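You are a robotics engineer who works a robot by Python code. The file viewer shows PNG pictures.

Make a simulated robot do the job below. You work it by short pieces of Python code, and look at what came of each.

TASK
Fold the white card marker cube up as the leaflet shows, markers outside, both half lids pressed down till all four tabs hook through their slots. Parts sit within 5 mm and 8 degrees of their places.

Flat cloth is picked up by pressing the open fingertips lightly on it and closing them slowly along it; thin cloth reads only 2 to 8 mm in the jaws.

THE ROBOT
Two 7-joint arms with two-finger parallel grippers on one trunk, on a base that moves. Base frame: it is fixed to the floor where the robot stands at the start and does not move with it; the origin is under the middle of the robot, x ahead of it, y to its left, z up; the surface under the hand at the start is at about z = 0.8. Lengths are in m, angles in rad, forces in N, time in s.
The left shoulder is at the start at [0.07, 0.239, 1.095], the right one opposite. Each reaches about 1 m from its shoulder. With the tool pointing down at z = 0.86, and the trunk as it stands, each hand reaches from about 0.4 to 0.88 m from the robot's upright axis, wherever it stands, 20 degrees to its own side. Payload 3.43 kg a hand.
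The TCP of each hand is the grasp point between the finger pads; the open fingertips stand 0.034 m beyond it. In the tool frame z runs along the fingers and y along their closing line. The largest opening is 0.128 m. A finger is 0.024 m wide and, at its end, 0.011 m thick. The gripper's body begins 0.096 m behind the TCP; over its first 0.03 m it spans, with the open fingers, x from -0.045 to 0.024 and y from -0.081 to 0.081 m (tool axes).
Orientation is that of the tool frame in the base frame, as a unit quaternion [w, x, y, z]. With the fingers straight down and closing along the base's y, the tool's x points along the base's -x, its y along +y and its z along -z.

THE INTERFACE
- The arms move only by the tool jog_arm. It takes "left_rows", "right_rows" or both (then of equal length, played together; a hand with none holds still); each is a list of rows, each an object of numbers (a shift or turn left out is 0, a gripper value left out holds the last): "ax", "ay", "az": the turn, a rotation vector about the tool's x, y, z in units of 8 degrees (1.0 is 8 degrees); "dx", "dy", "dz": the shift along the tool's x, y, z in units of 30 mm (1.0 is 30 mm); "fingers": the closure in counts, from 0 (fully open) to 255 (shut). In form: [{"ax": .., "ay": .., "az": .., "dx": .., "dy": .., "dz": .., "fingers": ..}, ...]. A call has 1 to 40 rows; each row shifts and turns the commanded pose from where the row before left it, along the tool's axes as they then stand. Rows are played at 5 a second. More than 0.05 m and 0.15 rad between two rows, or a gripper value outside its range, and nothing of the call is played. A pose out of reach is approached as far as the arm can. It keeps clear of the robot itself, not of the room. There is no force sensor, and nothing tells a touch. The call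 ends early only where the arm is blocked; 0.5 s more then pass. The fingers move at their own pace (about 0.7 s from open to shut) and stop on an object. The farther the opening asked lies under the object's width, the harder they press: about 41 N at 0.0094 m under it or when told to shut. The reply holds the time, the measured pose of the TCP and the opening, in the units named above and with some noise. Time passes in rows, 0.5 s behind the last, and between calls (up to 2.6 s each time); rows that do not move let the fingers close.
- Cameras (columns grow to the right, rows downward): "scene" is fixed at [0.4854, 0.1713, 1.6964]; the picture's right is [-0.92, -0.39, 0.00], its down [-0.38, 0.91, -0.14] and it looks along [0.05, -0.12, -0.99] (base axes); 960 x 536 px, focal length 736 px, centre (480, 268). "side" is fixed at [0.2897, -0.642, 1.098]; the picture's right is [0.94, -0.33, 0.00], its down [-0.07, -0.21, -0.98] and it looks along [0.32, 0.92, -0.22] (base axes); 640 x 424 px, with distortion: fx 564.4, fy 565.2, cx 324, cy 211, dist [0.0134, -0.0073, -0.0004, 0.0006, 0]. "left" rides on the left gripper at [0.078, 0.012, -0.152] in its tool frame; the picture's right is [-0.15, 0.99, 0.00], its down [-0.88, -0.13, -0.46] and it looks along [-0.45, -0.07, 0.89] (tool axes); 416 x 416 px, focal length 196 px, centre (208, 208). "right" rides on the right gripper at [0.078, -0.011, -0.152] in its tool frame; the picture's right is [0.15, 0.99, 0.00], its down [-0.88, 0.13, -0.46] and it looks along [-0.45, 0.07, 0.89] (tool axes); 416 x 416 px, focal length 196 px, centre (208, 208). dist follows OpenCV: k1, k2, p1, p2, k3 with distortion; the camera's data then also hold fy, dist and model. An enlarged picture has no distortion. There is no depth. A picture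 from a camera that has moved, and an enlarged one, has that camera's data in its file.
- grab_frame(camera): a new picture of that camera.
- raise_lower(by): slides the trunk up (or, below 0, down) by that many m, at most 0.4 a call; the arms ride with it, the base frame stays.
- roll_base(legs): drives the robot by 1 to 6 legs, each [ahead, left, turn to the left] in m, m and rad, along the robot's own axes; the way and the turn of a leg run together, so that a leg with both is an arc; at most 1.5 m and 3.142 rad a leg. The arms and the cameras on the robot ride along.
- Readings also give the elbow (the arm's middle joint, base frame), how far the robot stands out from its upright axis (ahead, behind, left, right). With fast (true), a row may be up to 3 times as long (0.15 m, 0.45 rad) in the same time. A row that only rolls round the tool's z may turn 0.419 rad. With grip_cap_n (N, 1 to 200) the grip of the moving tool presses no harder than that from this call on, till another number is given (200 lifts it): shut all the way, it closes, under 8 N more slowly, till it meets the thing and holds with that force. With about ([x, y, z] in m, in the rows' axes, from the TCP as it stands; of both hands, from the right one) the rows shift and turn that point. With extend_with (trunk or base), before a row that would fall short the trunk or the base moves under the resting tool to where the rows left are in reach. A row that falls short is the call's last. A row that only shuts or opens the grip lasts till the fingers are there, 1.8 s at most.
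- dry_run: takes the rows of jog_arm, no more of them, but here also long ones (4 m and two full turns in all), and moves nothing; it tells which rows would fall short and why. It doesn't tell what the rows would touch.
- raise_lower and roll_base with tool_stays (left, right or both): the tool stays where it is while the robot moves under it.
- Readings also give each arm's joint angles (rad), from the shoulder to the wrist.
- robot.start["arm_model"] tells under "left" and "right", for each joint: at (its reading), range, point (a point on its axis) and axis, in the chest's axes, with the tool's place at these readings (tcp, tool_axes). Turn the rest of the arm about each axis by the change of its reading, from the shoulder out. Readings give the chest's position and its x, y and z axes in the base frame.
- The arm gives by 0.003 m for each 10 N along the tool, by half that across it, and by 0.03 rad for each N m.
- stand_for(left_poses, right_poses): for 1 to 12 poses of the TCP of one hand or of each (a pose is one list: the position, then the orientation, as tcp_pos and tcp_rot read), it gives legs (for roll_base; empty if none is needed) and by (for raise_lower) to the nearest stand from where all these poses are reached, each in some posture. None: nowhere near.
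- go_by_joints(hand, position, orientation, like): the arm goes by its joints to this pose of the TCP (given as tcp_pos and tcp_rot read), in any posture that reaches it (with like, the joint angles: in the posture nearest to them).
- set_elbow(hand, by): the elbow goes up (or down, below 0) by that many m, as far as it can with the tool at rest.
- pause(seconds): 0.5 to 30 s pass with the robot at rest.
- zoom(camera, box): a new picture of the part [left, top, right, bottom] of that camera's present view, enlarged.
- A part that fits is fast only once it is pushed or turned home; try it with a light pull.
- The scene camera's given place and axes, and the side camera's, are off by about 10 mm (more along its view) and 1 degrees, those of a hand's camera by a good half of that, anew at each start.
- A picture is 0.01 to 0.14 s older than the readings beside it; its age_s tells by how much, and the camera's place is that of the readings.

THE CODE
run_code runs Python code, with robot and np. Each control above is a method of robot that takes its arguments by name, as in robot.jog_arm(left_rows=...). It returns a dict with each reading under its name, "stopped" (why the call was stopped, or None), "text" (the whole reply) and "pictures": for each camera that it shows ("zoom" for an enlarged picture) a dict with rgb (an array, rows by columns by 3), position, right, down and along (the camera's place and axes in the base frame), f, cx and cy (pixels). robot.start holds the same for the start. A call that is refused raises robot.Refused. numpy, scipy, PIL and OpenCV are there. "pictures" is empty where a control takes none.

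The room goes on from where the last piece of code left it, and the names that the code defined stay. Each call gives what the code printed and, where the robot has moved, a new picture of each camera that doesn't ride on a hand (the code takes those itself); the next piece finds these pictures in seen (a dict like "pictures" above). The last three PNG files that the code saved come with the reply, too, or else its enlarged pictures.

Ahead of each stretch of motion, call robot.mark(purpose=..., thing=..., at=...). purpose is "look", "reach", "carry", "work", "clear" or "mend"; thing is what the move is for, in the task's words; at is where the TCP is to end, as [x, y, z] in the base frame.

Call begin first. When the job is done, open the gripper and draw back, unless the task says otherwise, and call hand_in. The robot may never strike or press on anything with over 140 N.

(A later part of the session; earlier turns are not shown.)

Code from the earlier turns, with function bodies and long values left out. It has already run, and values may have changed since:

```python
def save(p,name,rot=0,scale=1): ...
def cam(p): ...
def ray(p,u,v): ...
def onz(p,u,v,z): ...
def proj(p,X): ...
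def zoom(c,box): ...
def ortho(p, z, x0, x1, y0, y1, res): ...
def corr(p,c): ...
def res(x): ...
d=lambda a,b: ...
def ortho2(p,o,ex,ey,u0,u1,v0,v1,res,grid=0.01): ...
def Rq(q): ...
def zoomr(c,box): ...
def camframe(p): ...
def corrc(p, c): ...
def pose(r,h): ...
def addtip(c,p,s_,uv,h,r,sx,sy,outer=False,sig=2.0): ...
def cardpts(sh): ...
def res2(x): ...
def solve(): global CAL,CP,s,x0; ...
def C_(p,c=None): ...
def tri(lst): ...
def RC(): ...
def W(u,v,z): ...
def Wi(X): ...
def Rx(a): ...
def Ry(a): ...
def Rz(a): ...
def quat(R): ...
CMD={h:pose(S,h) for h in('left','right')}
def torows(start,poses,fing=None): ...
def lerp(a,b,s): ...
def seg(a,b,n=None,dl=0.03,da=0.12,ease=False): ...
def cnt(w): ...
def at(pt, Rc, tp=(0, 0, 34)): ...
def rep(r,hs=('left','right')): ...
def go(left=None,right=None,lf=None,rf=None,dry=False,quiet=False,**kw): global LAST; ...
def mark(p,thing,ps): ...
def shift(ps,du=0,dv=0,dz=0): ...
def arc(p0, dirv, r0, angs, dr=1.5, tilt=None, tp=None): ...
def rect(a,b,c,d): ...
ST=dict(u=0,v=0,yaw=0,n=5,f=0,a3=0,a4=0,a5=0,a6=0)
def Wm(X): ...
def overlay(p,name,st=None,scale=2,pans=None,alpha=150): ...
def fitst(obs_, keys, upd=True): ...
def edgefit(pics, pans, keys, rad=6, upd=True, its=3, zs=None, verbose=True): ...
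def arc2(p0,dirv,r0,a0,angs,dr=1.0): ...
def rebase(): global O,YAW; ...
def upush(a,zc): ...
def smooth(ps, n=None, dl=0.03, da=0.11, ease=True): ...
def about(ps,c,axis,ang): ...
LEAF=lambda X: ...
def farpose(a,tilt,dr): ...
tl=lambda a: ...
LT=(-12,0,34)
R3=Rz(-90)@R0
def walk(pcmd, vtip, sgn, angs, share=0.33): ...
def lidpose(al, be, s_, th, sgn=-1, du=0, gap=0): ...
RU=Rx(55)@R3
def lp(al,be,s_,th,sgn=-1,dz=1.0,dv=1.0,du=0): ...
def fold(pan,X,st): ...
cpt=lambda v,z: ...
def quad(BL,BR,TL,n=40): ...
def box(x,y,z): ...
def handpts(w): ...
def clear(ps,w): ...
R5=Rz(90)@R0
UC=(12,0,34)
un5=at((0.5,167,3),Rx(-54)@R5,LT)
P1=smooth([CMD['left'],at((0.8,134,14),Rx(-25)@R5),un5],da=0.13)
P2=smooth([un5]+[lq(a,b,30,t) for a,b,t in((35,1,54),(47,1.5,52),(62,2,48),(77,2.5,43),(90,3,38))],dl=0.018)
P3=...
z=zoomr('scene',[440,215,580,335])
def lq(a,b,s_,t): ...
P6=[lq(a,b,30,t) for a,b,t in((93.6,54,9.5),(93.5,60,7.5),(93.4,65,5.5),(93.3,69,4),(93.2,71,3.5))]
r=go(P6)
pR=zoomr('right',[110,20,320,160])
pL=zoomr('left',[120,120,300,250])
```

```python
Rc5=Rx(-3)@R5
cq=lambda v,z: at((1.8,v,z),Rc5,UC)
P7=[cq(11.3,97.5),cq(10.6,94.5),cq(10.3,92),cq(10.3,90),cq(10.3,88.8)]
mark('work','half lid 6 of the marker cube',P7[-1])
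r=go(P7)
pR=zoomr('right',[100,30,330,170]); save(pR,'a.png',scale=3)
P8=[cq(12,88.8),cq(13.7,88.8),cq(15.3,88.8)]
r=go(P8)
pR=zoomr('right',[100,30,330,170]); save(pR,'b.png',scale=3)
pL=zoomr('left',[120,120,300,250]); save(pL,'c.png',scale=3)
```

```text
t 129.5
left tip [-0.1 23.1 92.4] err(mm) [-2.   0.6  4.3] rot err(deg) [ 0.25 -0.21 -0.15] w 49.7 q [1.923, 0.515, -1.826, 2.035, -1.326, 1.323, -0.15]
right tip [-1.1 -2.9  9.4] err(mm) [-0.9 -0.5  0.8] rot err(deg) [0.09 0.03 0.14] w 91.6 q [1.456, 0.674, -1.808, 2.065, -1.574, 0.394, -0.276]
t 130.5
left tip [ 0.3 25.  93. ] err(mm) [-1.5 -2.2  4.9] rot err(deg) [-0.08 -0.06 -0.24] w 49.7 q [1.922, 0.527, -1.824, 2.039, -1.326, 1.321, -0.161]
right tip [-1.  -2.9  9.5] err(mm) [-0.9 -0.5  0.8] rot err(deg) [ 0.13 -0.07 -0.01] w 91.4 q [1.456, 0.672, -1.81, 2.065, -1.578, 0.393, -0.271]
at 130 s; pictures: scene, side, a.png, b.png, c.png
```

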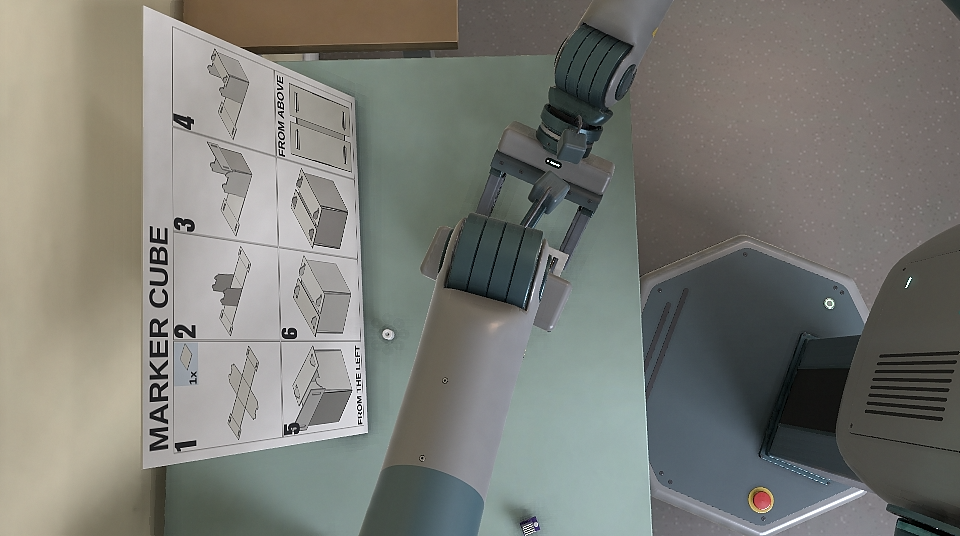

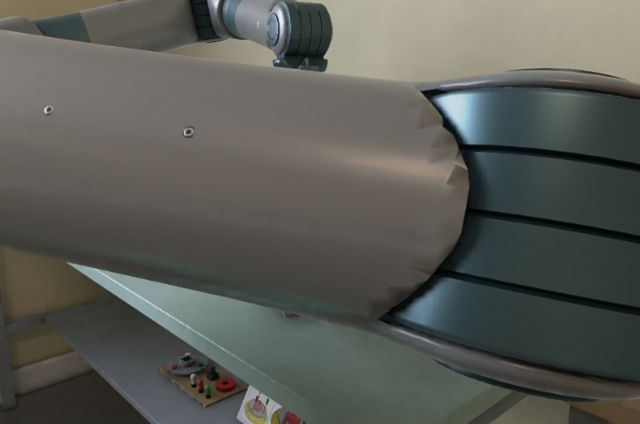

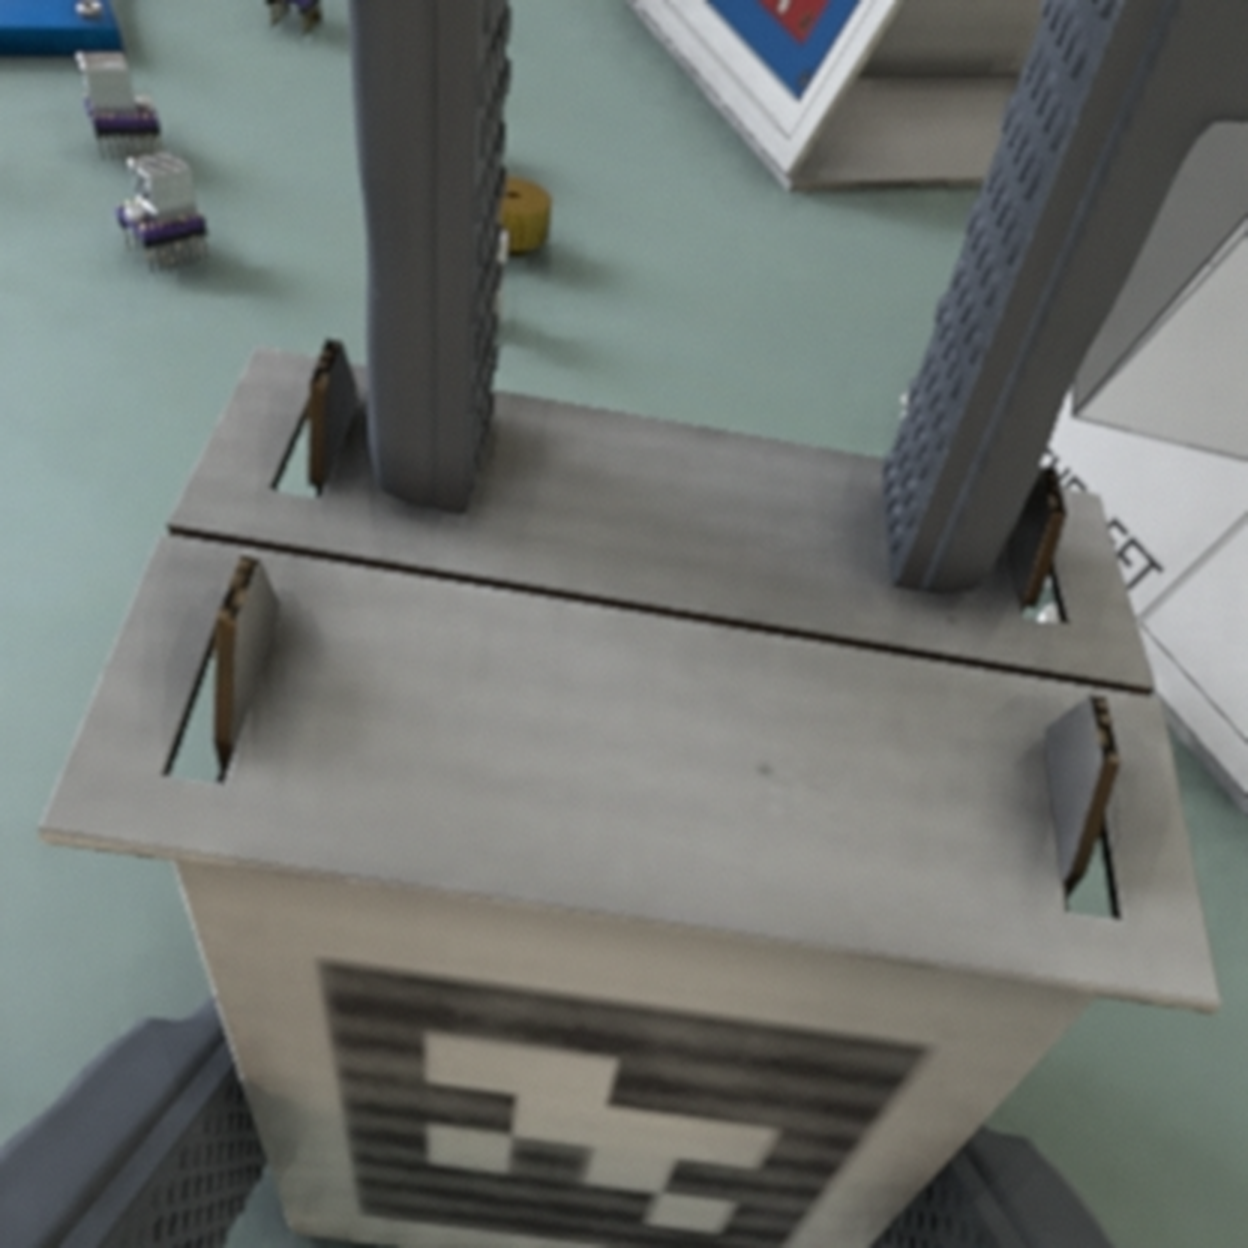

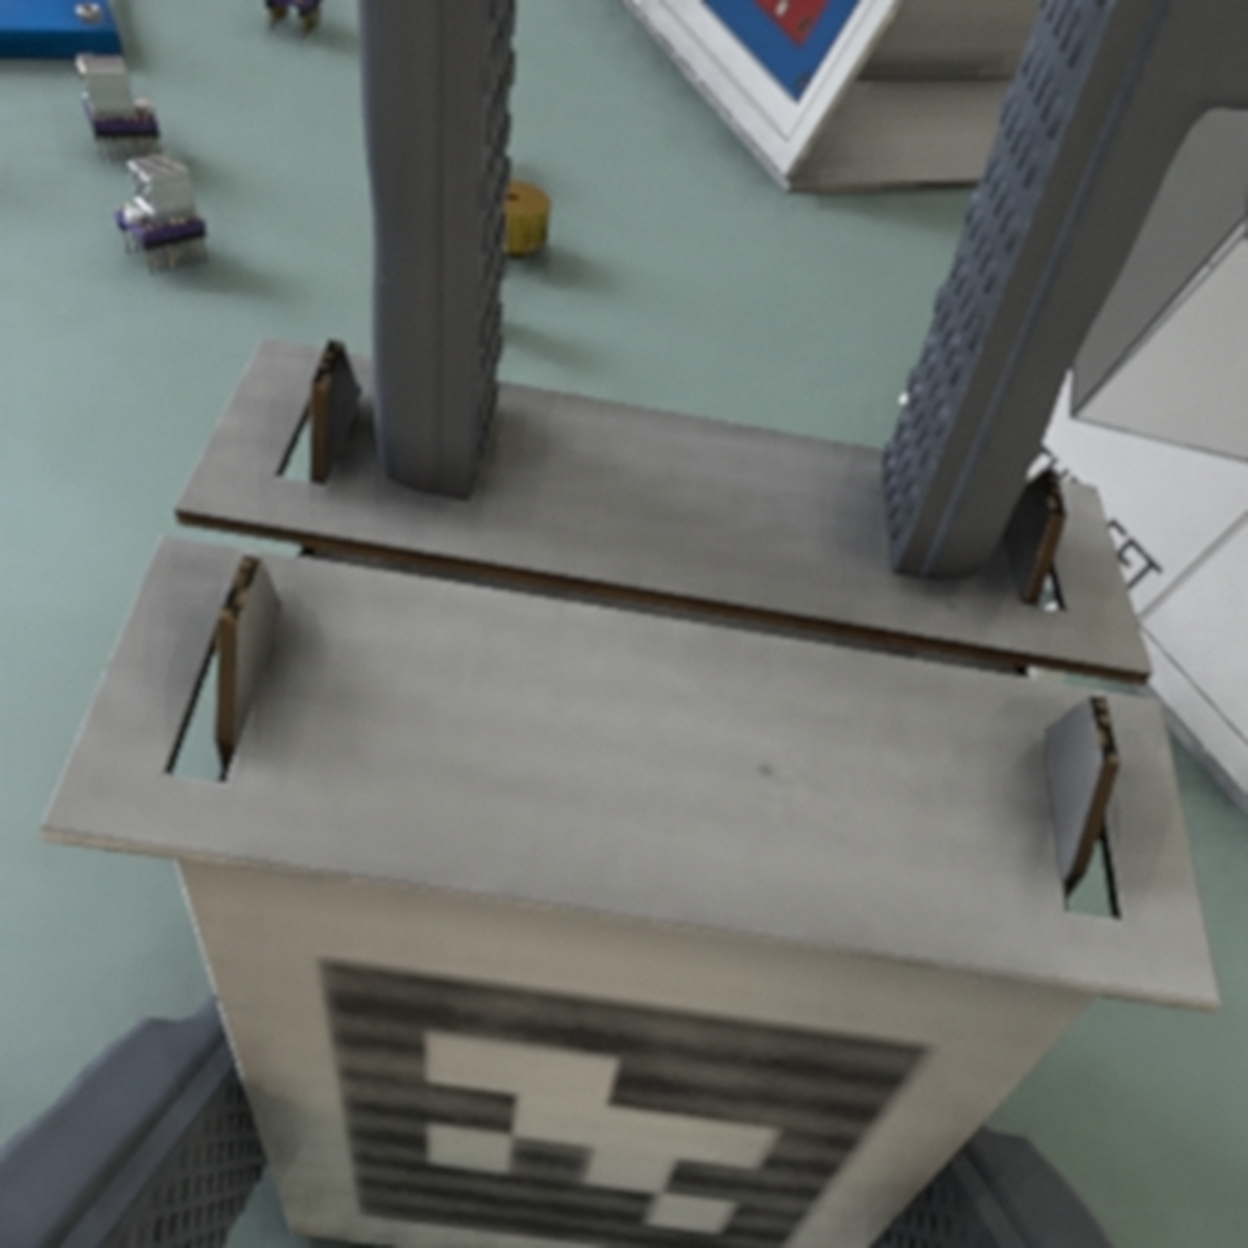

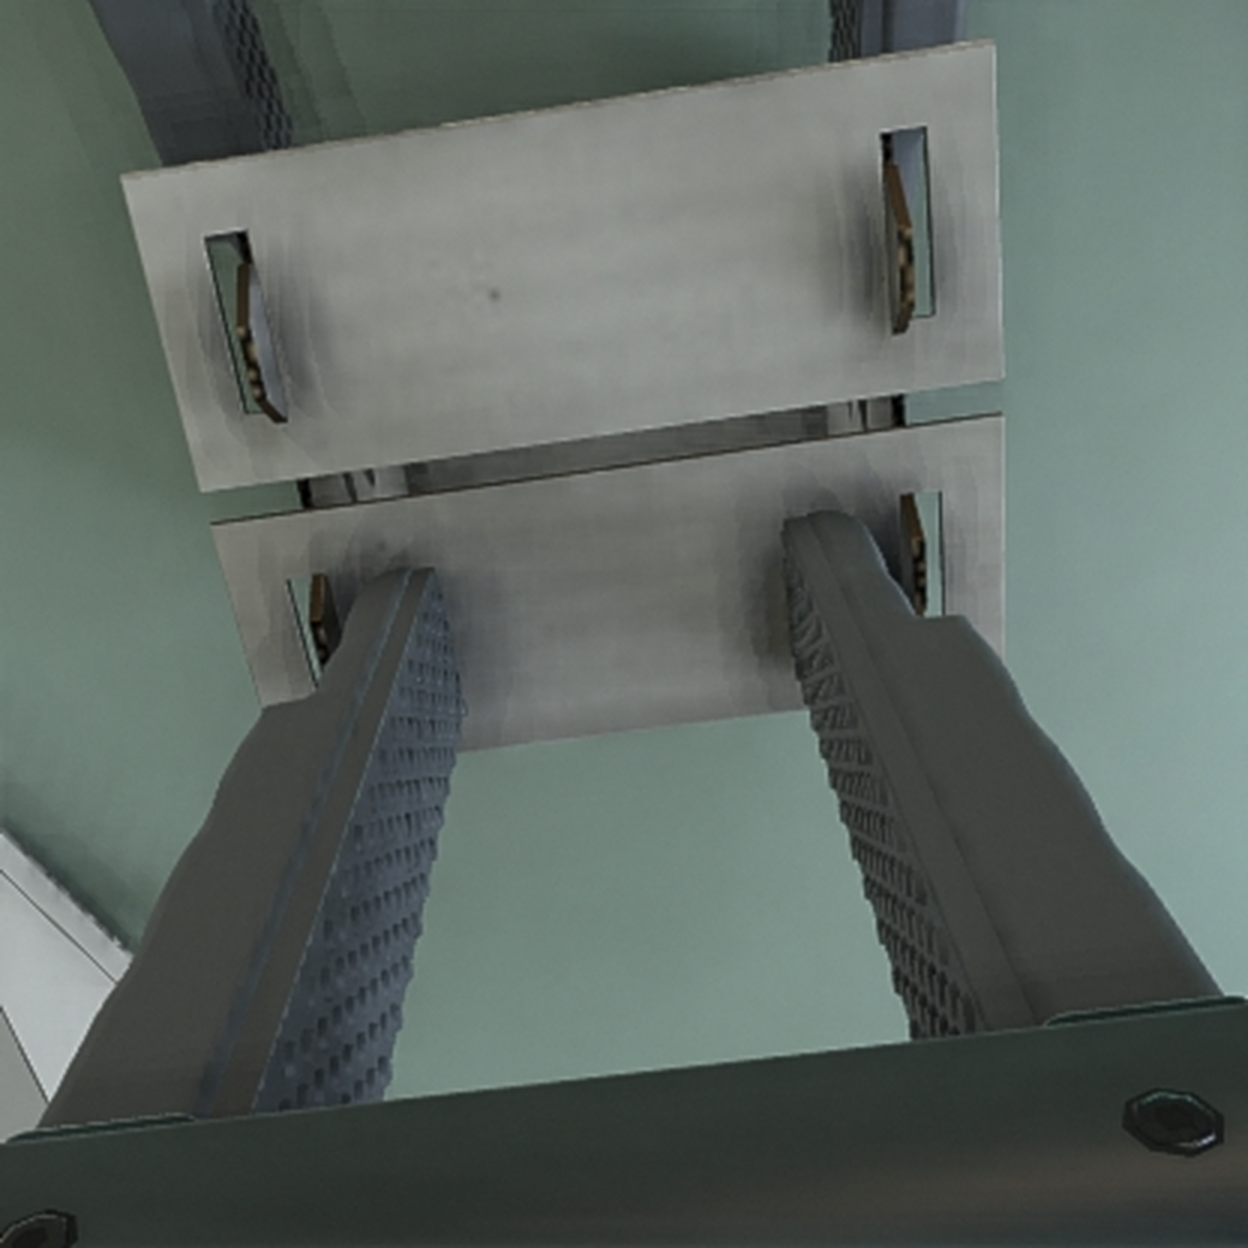

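```python
P8=[cq(16.8,89),cq(18.3,89)]
mark('work','half lid 6 of the marker cube',P8[-1])
r=go(P8)
pR=zoomr('right',[100,30,330,170]); save(pR,'b.png',scale=3)
pL=zoomr('left',[120,120,300,250]); save(pL,'c.png',scale=3)
```

```text
t 131.1
left tip [-0.2 26.5 93.7] err(mm) [-2.1 -3.7  5.3] rot err(deg) [-0.16 -0.14 -0.15] w 49.7 q [1.922, 0.532, -1.824, 2.04, -1.326, 1.321, -0.164]
right tip [-1.  -2.8  9.7] err(mm) [-0.9 -0.4  1. ] rot err(deg) [ 0.13 -0.07 -0.01] w 91.4 q [1.456, 0.672, -1.808, 2.066, -1.578, 0.393, -0.271]
at 131 s; pictures: scene, side, b.png, c.png
```

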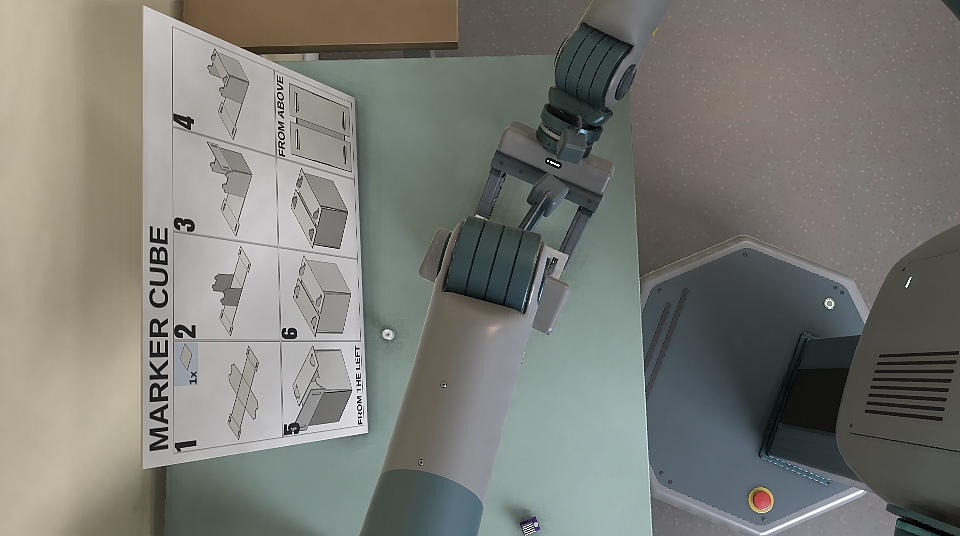

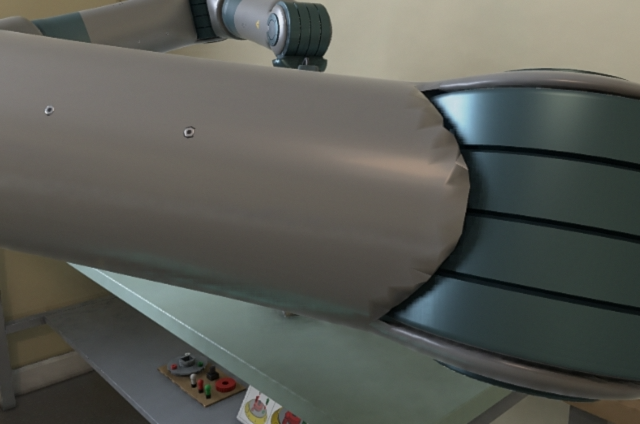

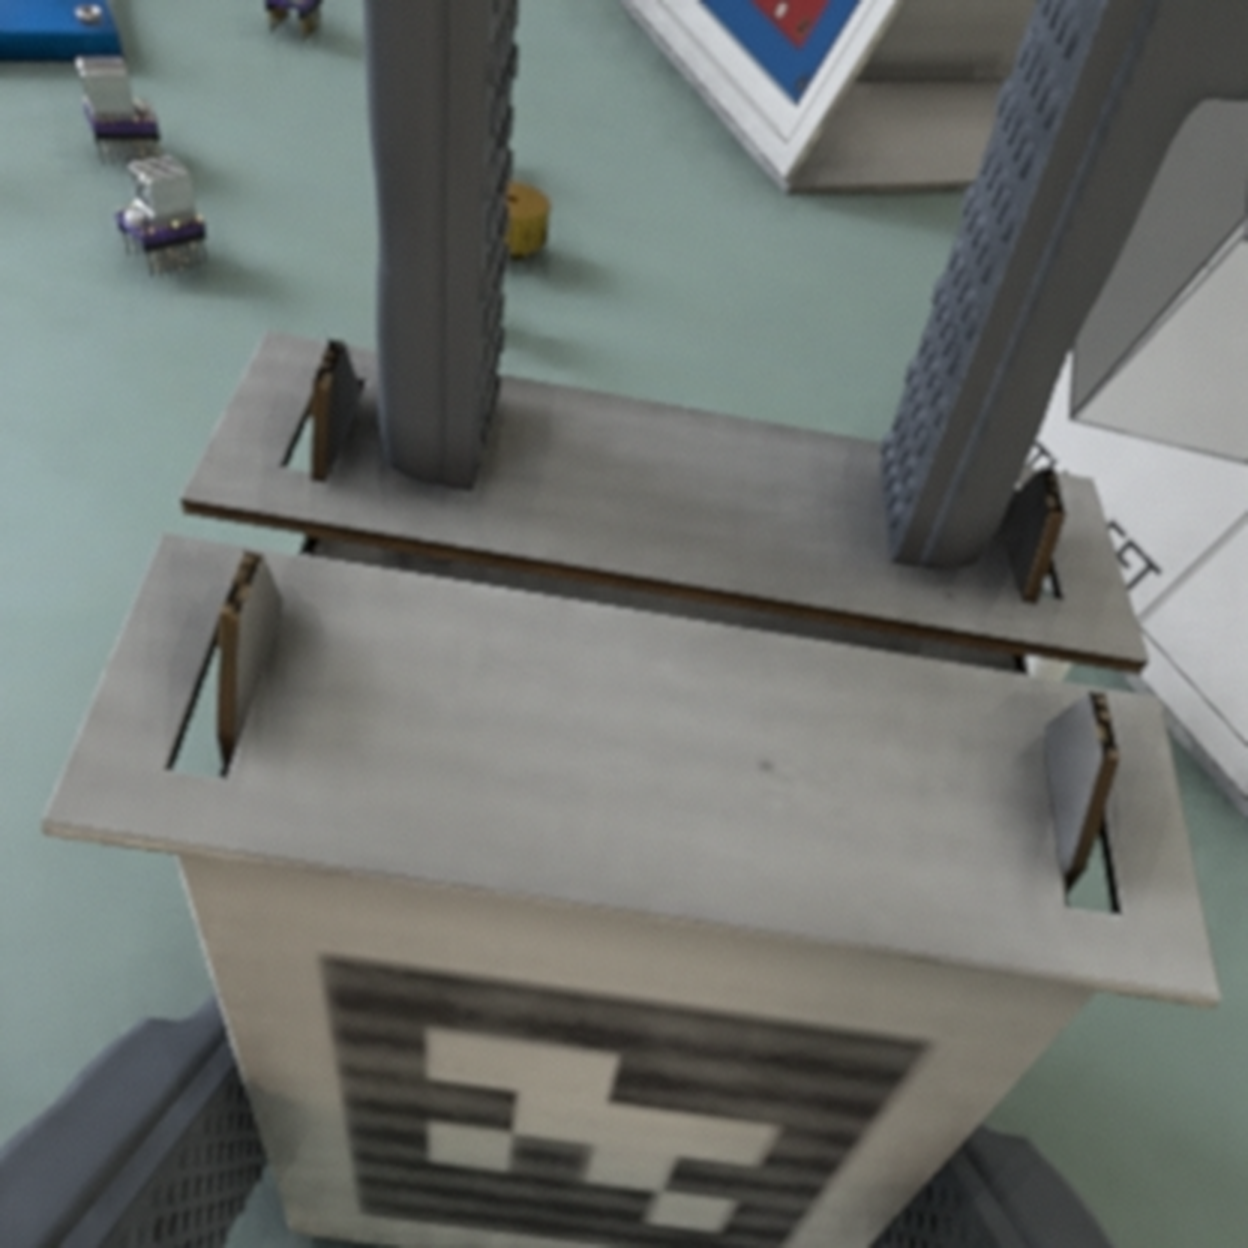

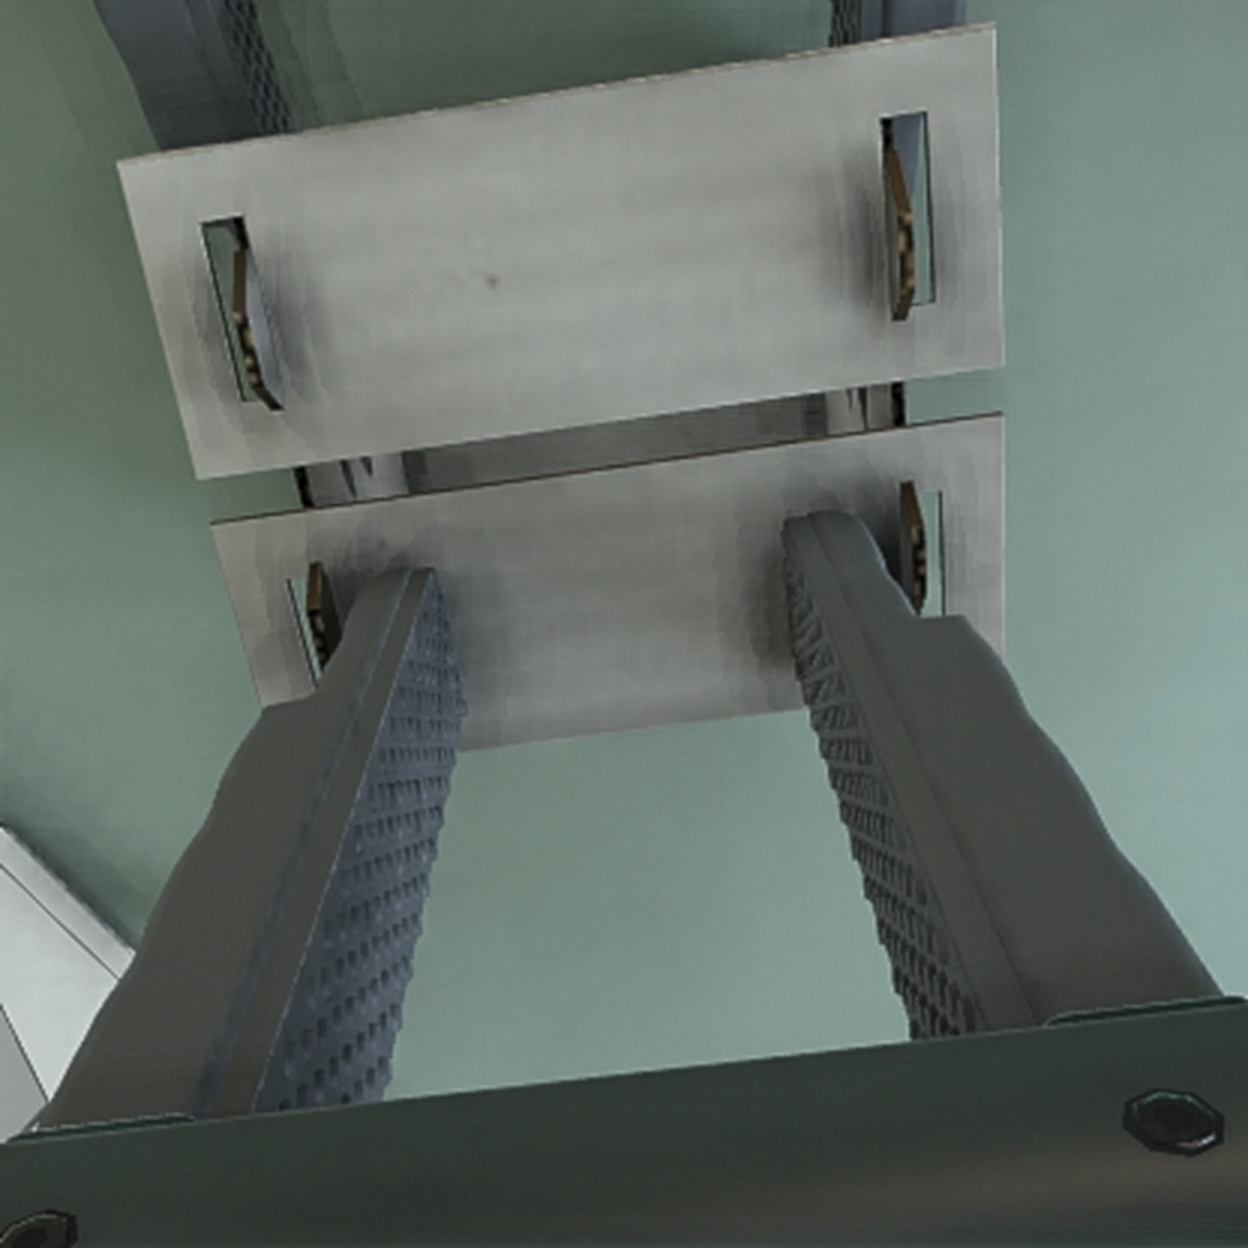

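```python
P9=[cq(19,90.2),cq(19.2,91.8),cq(19.2,93.5),cq(19.5,96),cq(21,101),cq(25,109)]
mark('clear','half lid 6 of the marker cube',P9[-1])
r=go(P9)
pR=zoomr('right',[100,30,330,170]); save(pR,'b.png',scale=3)
pL=zoomr('left',[120,110,300,250]); save(pL,'c.png',scale=3)
```

```text
t 132.7
left tip [  1.   35.9 109.5] err(mm) [-0.9 -1.2  1.2] rot err(deg) [ 0.17 -0.13 -0.15] w 49.7 q [1.962, 0.548, -1.822, 2.037, -1.286, 1.34, -0.188]
right tip [-1.1 -2.8  9.5] err(mm) [-0.9 -0.4  0.8] rot err(deg) [ 0.16 -0.04  0.1 ] w 91.5 q [1.461, 0.674, -1.806, 2.07, -1.573, 0.396, -0.271]
at 133 s; pictures: scene, side, b.png, c.png
```

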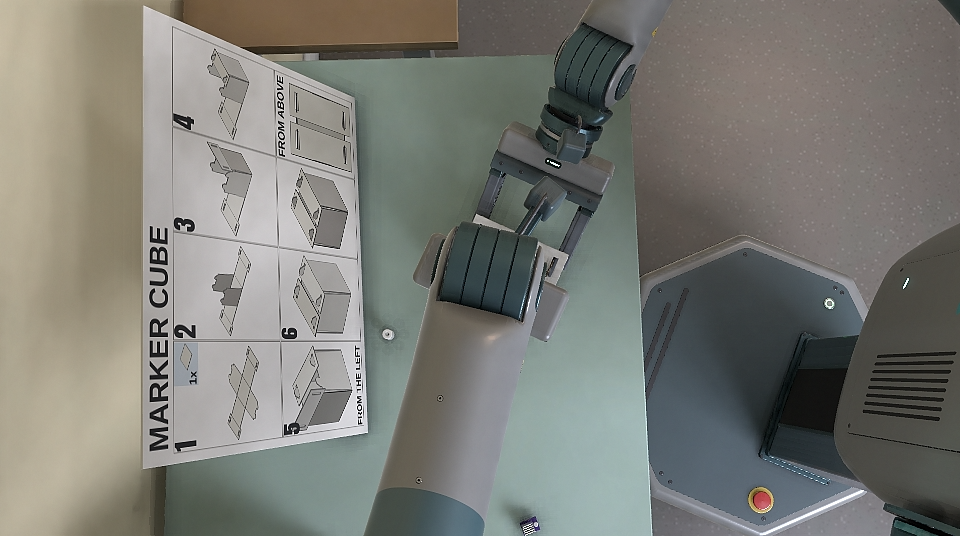

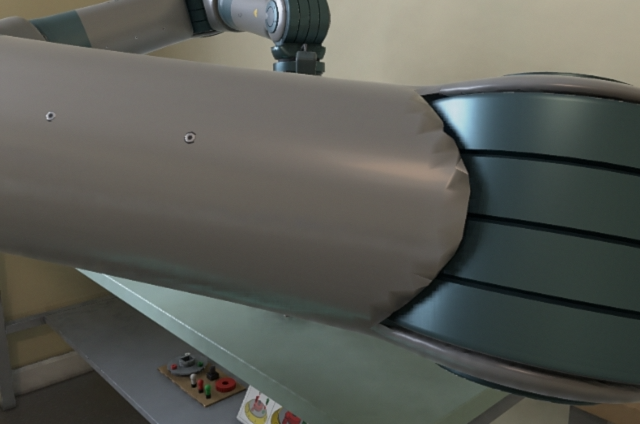

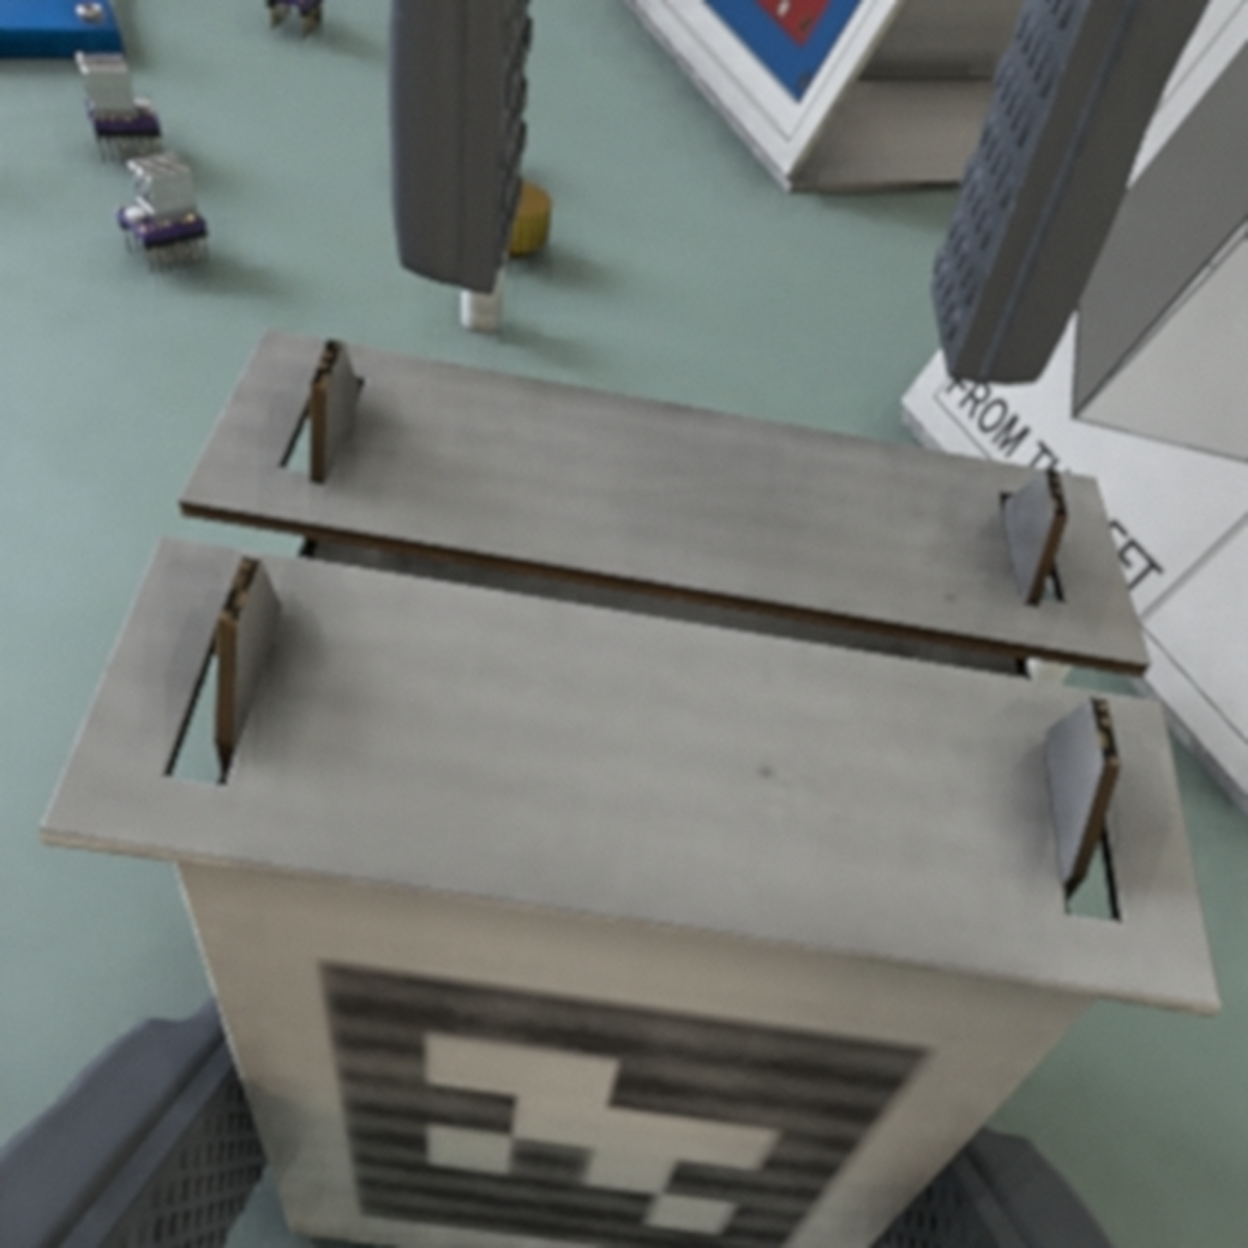

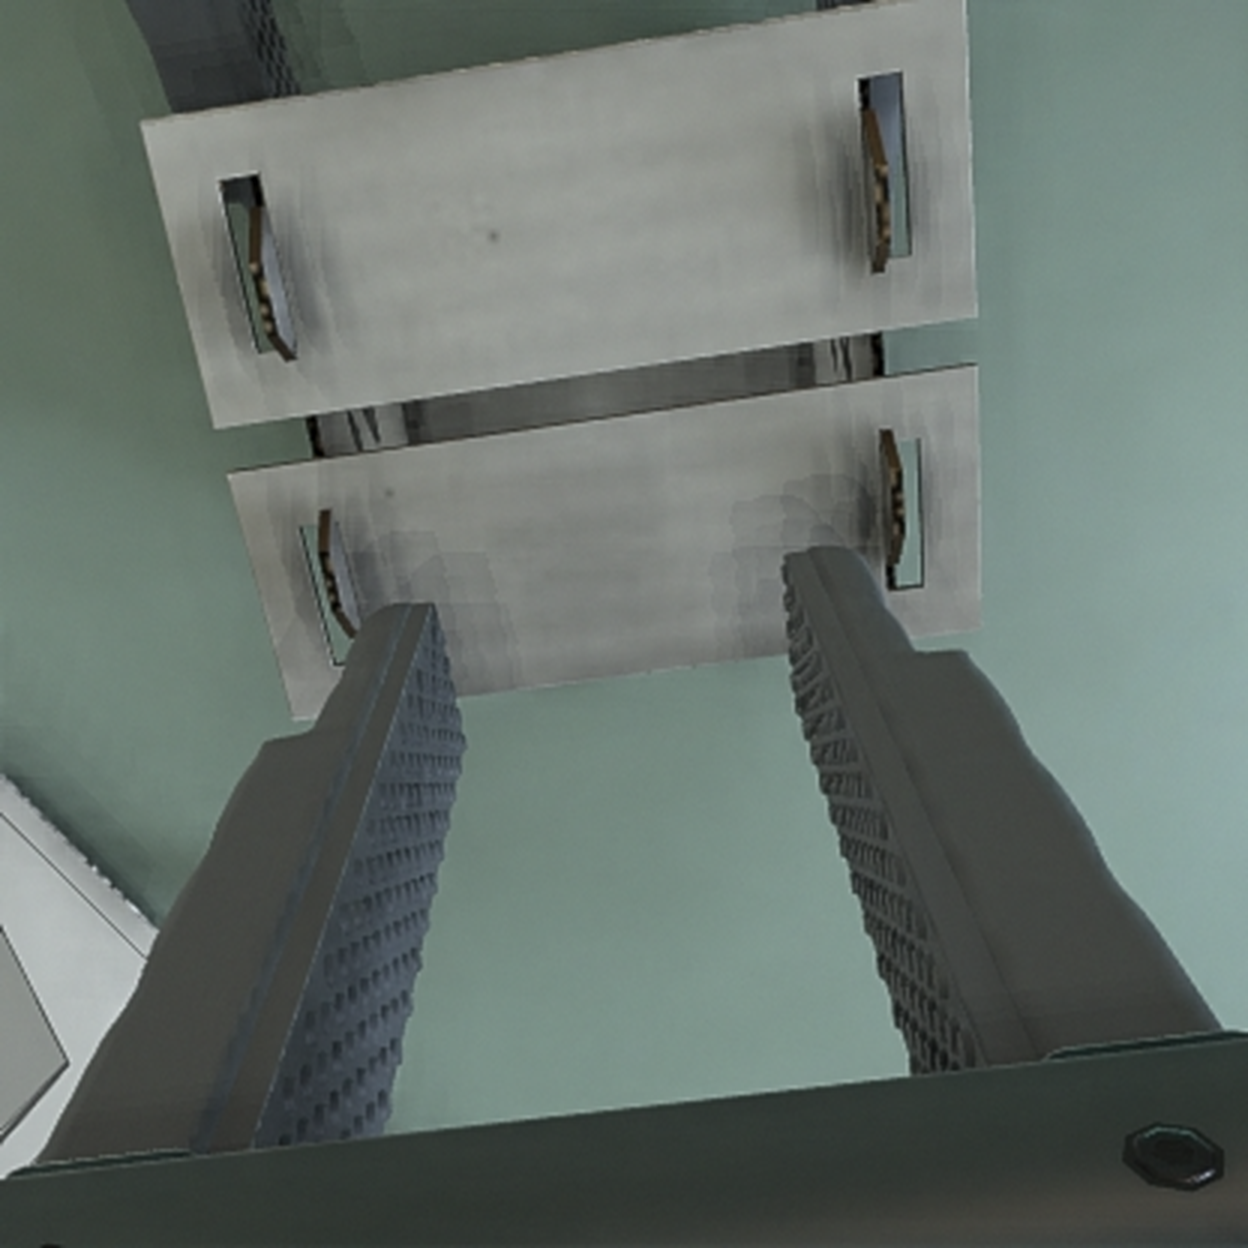

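```python
r0=CMD['right']; l0=CMD['left']
print(Wi(r0[0]+r0[1]@np.array(LT)*0.001))
Rpath=[r0,r0]+smooth([r0,at((0,-40,12),RU,LT),at((0,-90,48),RU,LT),at((0,-170,170),Rx(20)@R3)],n=16)
Lpath=smooth([l0,shift(l0,0,5,35),at((-30,170,220),R5)],n=18)
print(np.round([Wi(p[0]+p[1]@np.array(LT)*0.001) for p in Rpath]))
print('clear R',clear(Rpath,112),clear(Rpath,128),'clear L',clear(Lpath,50),clear(Lpath,128))
go(left=Lpath,right=Rpath,lf=cnt(50),rf=cnt(110),dry=True)
```

```text
[-0.2 -9.3 -1.2]
[[  -0.   -9.   -1.]
 [  -0.   -9.   -1.]
 [  -0.  -17.    1.]
 [  -0.  -27.    6.]
 [  -0.  -40.   12.]
 [   0.  -54.   20.]
 [   0.  -70.   31.]
 [   0.  -86.   44.]
 [  -0.  -98.   57.]
 [  -0. -111.   71.]
 [  -0. -125.   85.]
 [   0. -137.   99.]
 [   0. -149.  113.]
 [  -0. -159.  126.]
 [  -0. -167.  139.]
 [  -0. -174.  150.]
 [   0. -178.  159.]
 [  -0. -181.  166.]]
clear R 110.14364694422467 103.08267427009335 clear L 151.3580864137782 120.98187182757437
18 rows: every row is in reach
at 133 s; pictures: scene, side
```

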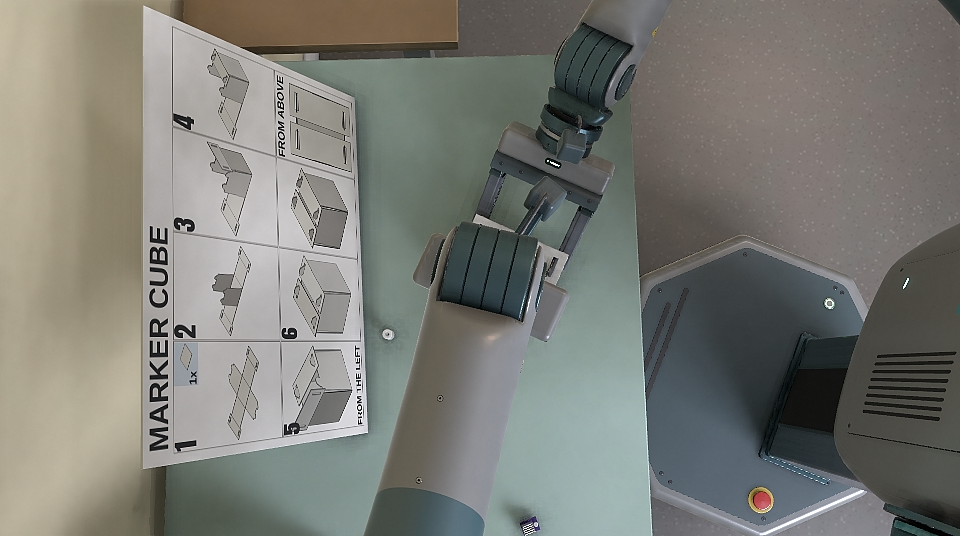

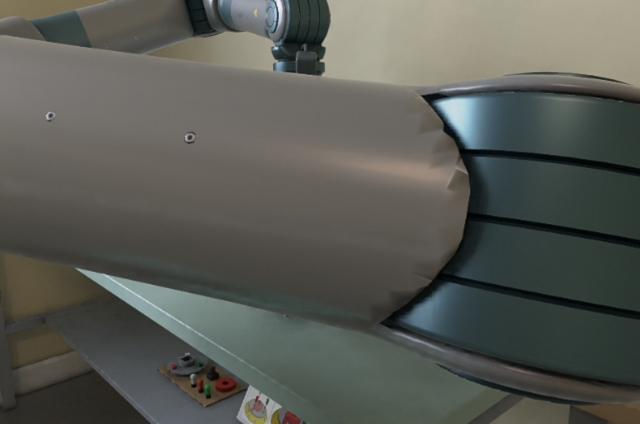

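```python
print(np.round(Rx(55)@R3-RU,3).max())
Rend=at((-20,-170,190),Rx(15)@R3)
Rpath=[r0,r0,r0]+smooth([r0,at((0,-35,12),RU,LT),at((0,-80,42),Rx(46)@R3,LT),at((-5,-130,110),Rx(29)@R3,LT),Rend],n=16)
Lend=at((-30,190,220),R5)
Lpath=smooth([l0,shift(l0,0,5,35),Lend],n=19)
rf=[cnt(112)]*10+[0]*9
lf=[cnt(50)]*6+[0]*13
go(left=Lpath,right=Rpath,lf=lf,rf=rf,dry=True)
mark('clear','marker cube',Rend)
go(left=Lpath,right=Rpath,lf=lf,rf=rf,grip_cap_n=20)
z1=zoomr('scene',[440,195,590,335]); z2=zoomr('side',[255,195,395,325])
save(z1,'fin_scene'); save(z2,'fin_side')
```

```text
0.0
19 rows: every row is in reach
t 137.5
left tip [-31.2 189.  221.1] err(mm) [-1.4 -1.   1.1] rot err(deg) [-0.08 -0.24 -0.32] w 127.9 q [2.159, 0.881, -1.751, 2.066, -1.121, 1.637, -0.443]
right tip [ -20.3 -170.   192.3] err(mm) [-0.4 -0.1  2.3] rot err(deg) [ 0.12 -0.21 -0.2 ] w 127.7 q [2.098, 0.724, -1.77, 2.115, -1.11, 1.25, -0.202]
Traceback (most recent call last):
  File "code69", line 13, in <module>
    save(z1,'fin_scene'); save(z2,'fin_side')
    ~~~~^^^^^^^^^^^^^^^^
  File "code1", line 10, in save
    im.save(name)
    ~~~~~~~^^^^^^
ValueError: unknown file extension:
at 138 s; pictures: scene, side, 278_zoom.png, 279_zoom.png
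```

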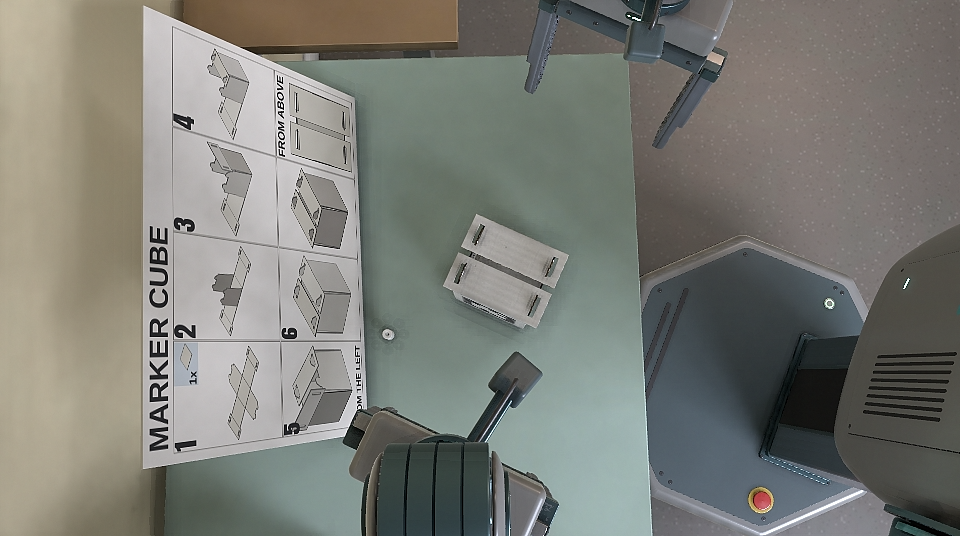

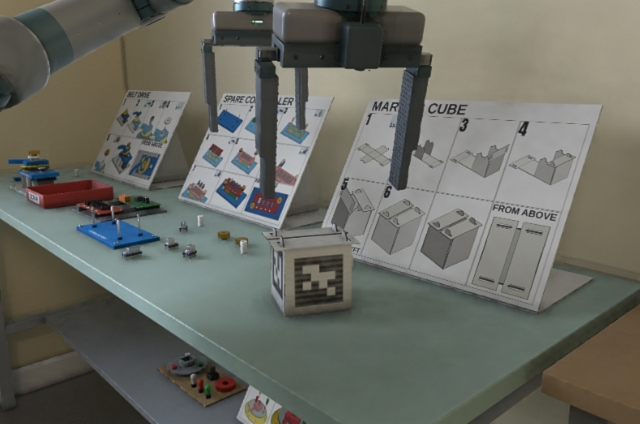

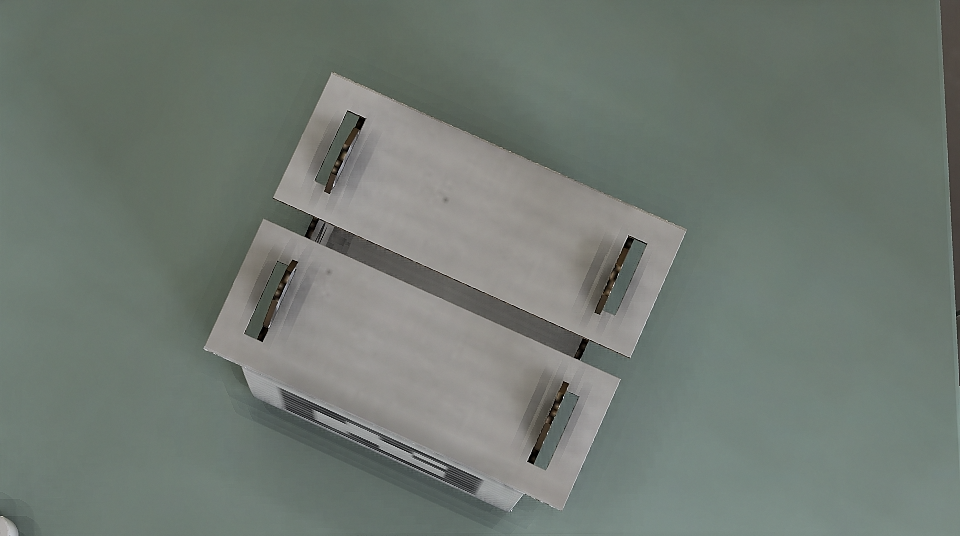

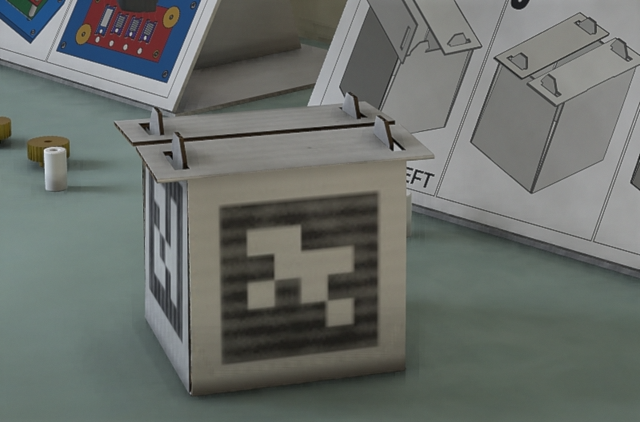

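```python
z1=zoomr('side',[255,215,361,270]); save(z1,'fin_side.png')
z2=zoomr('scene',[265,60,600,350]); save(z2,'fin_scene.png')
pl=robot.grab_frame(camera='left')['pictures']['left']; pr=robot.grab_frame(camera='right')['pictures']['right']
from PIL import Image
Image.fromarray(np.hstack([pl['rgb'],pr['rgb']]).astype('uint8')).resize((1248,624),Image.LANCZOS).save('fin_hands.png')
```

```text
at 138 s; pictures: fin_side.png, fin_scene.png, fin_hands.png
```

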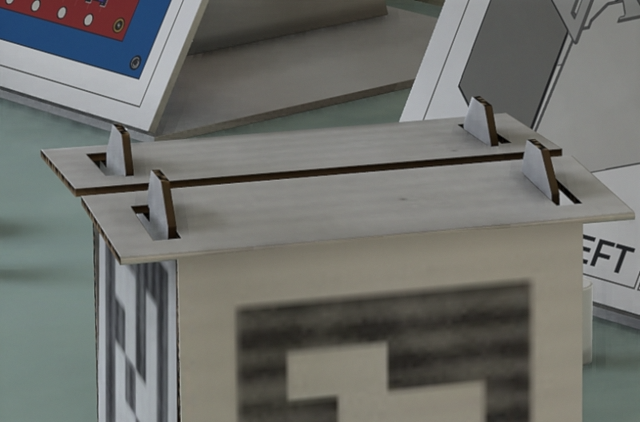

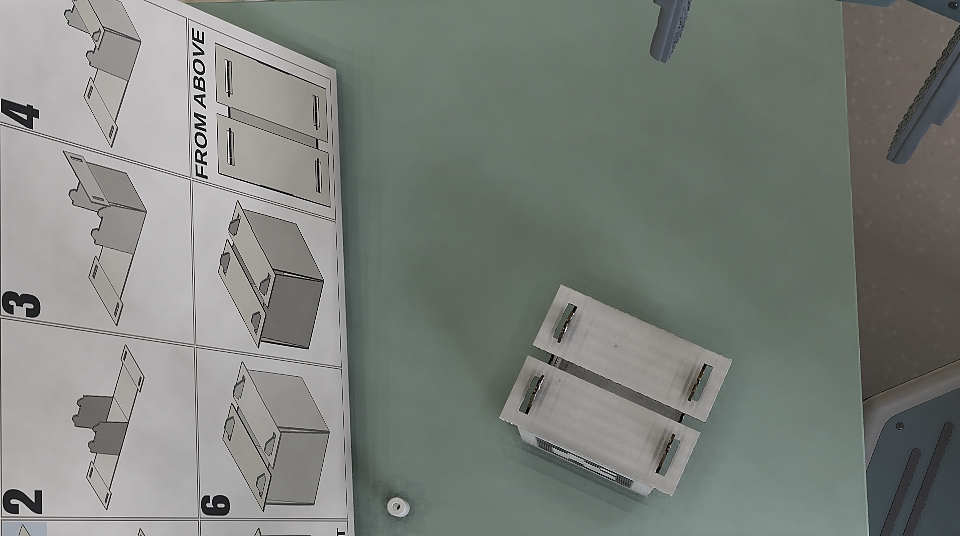

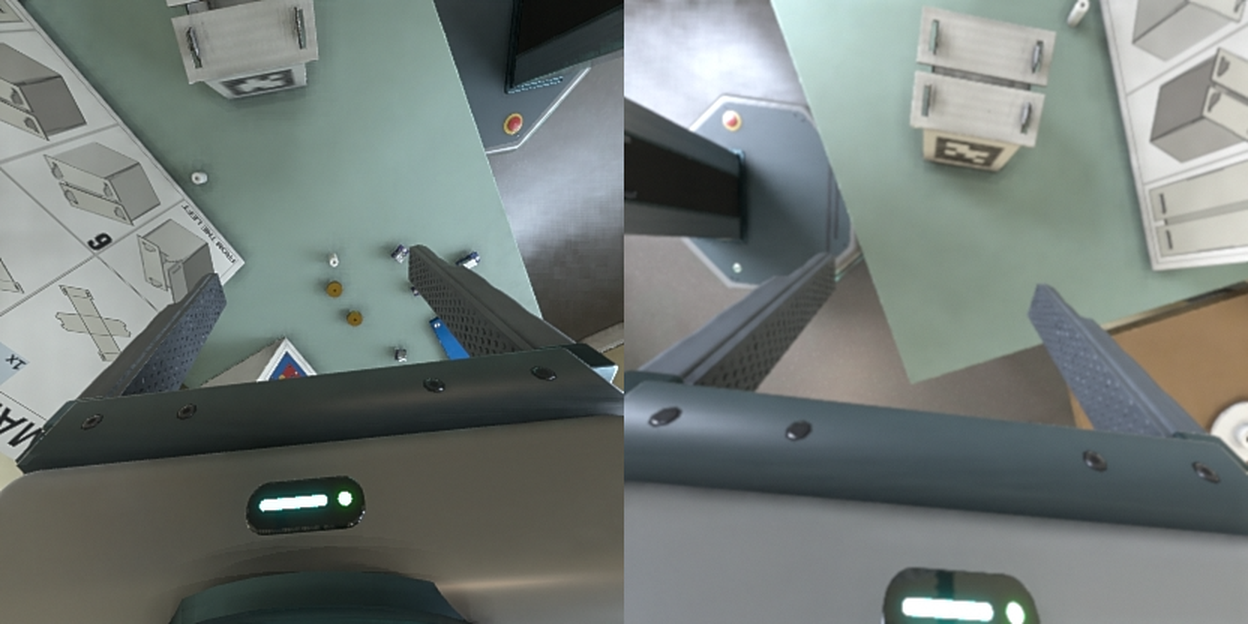

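Request:
hand_in()

```text
Handed in.
```

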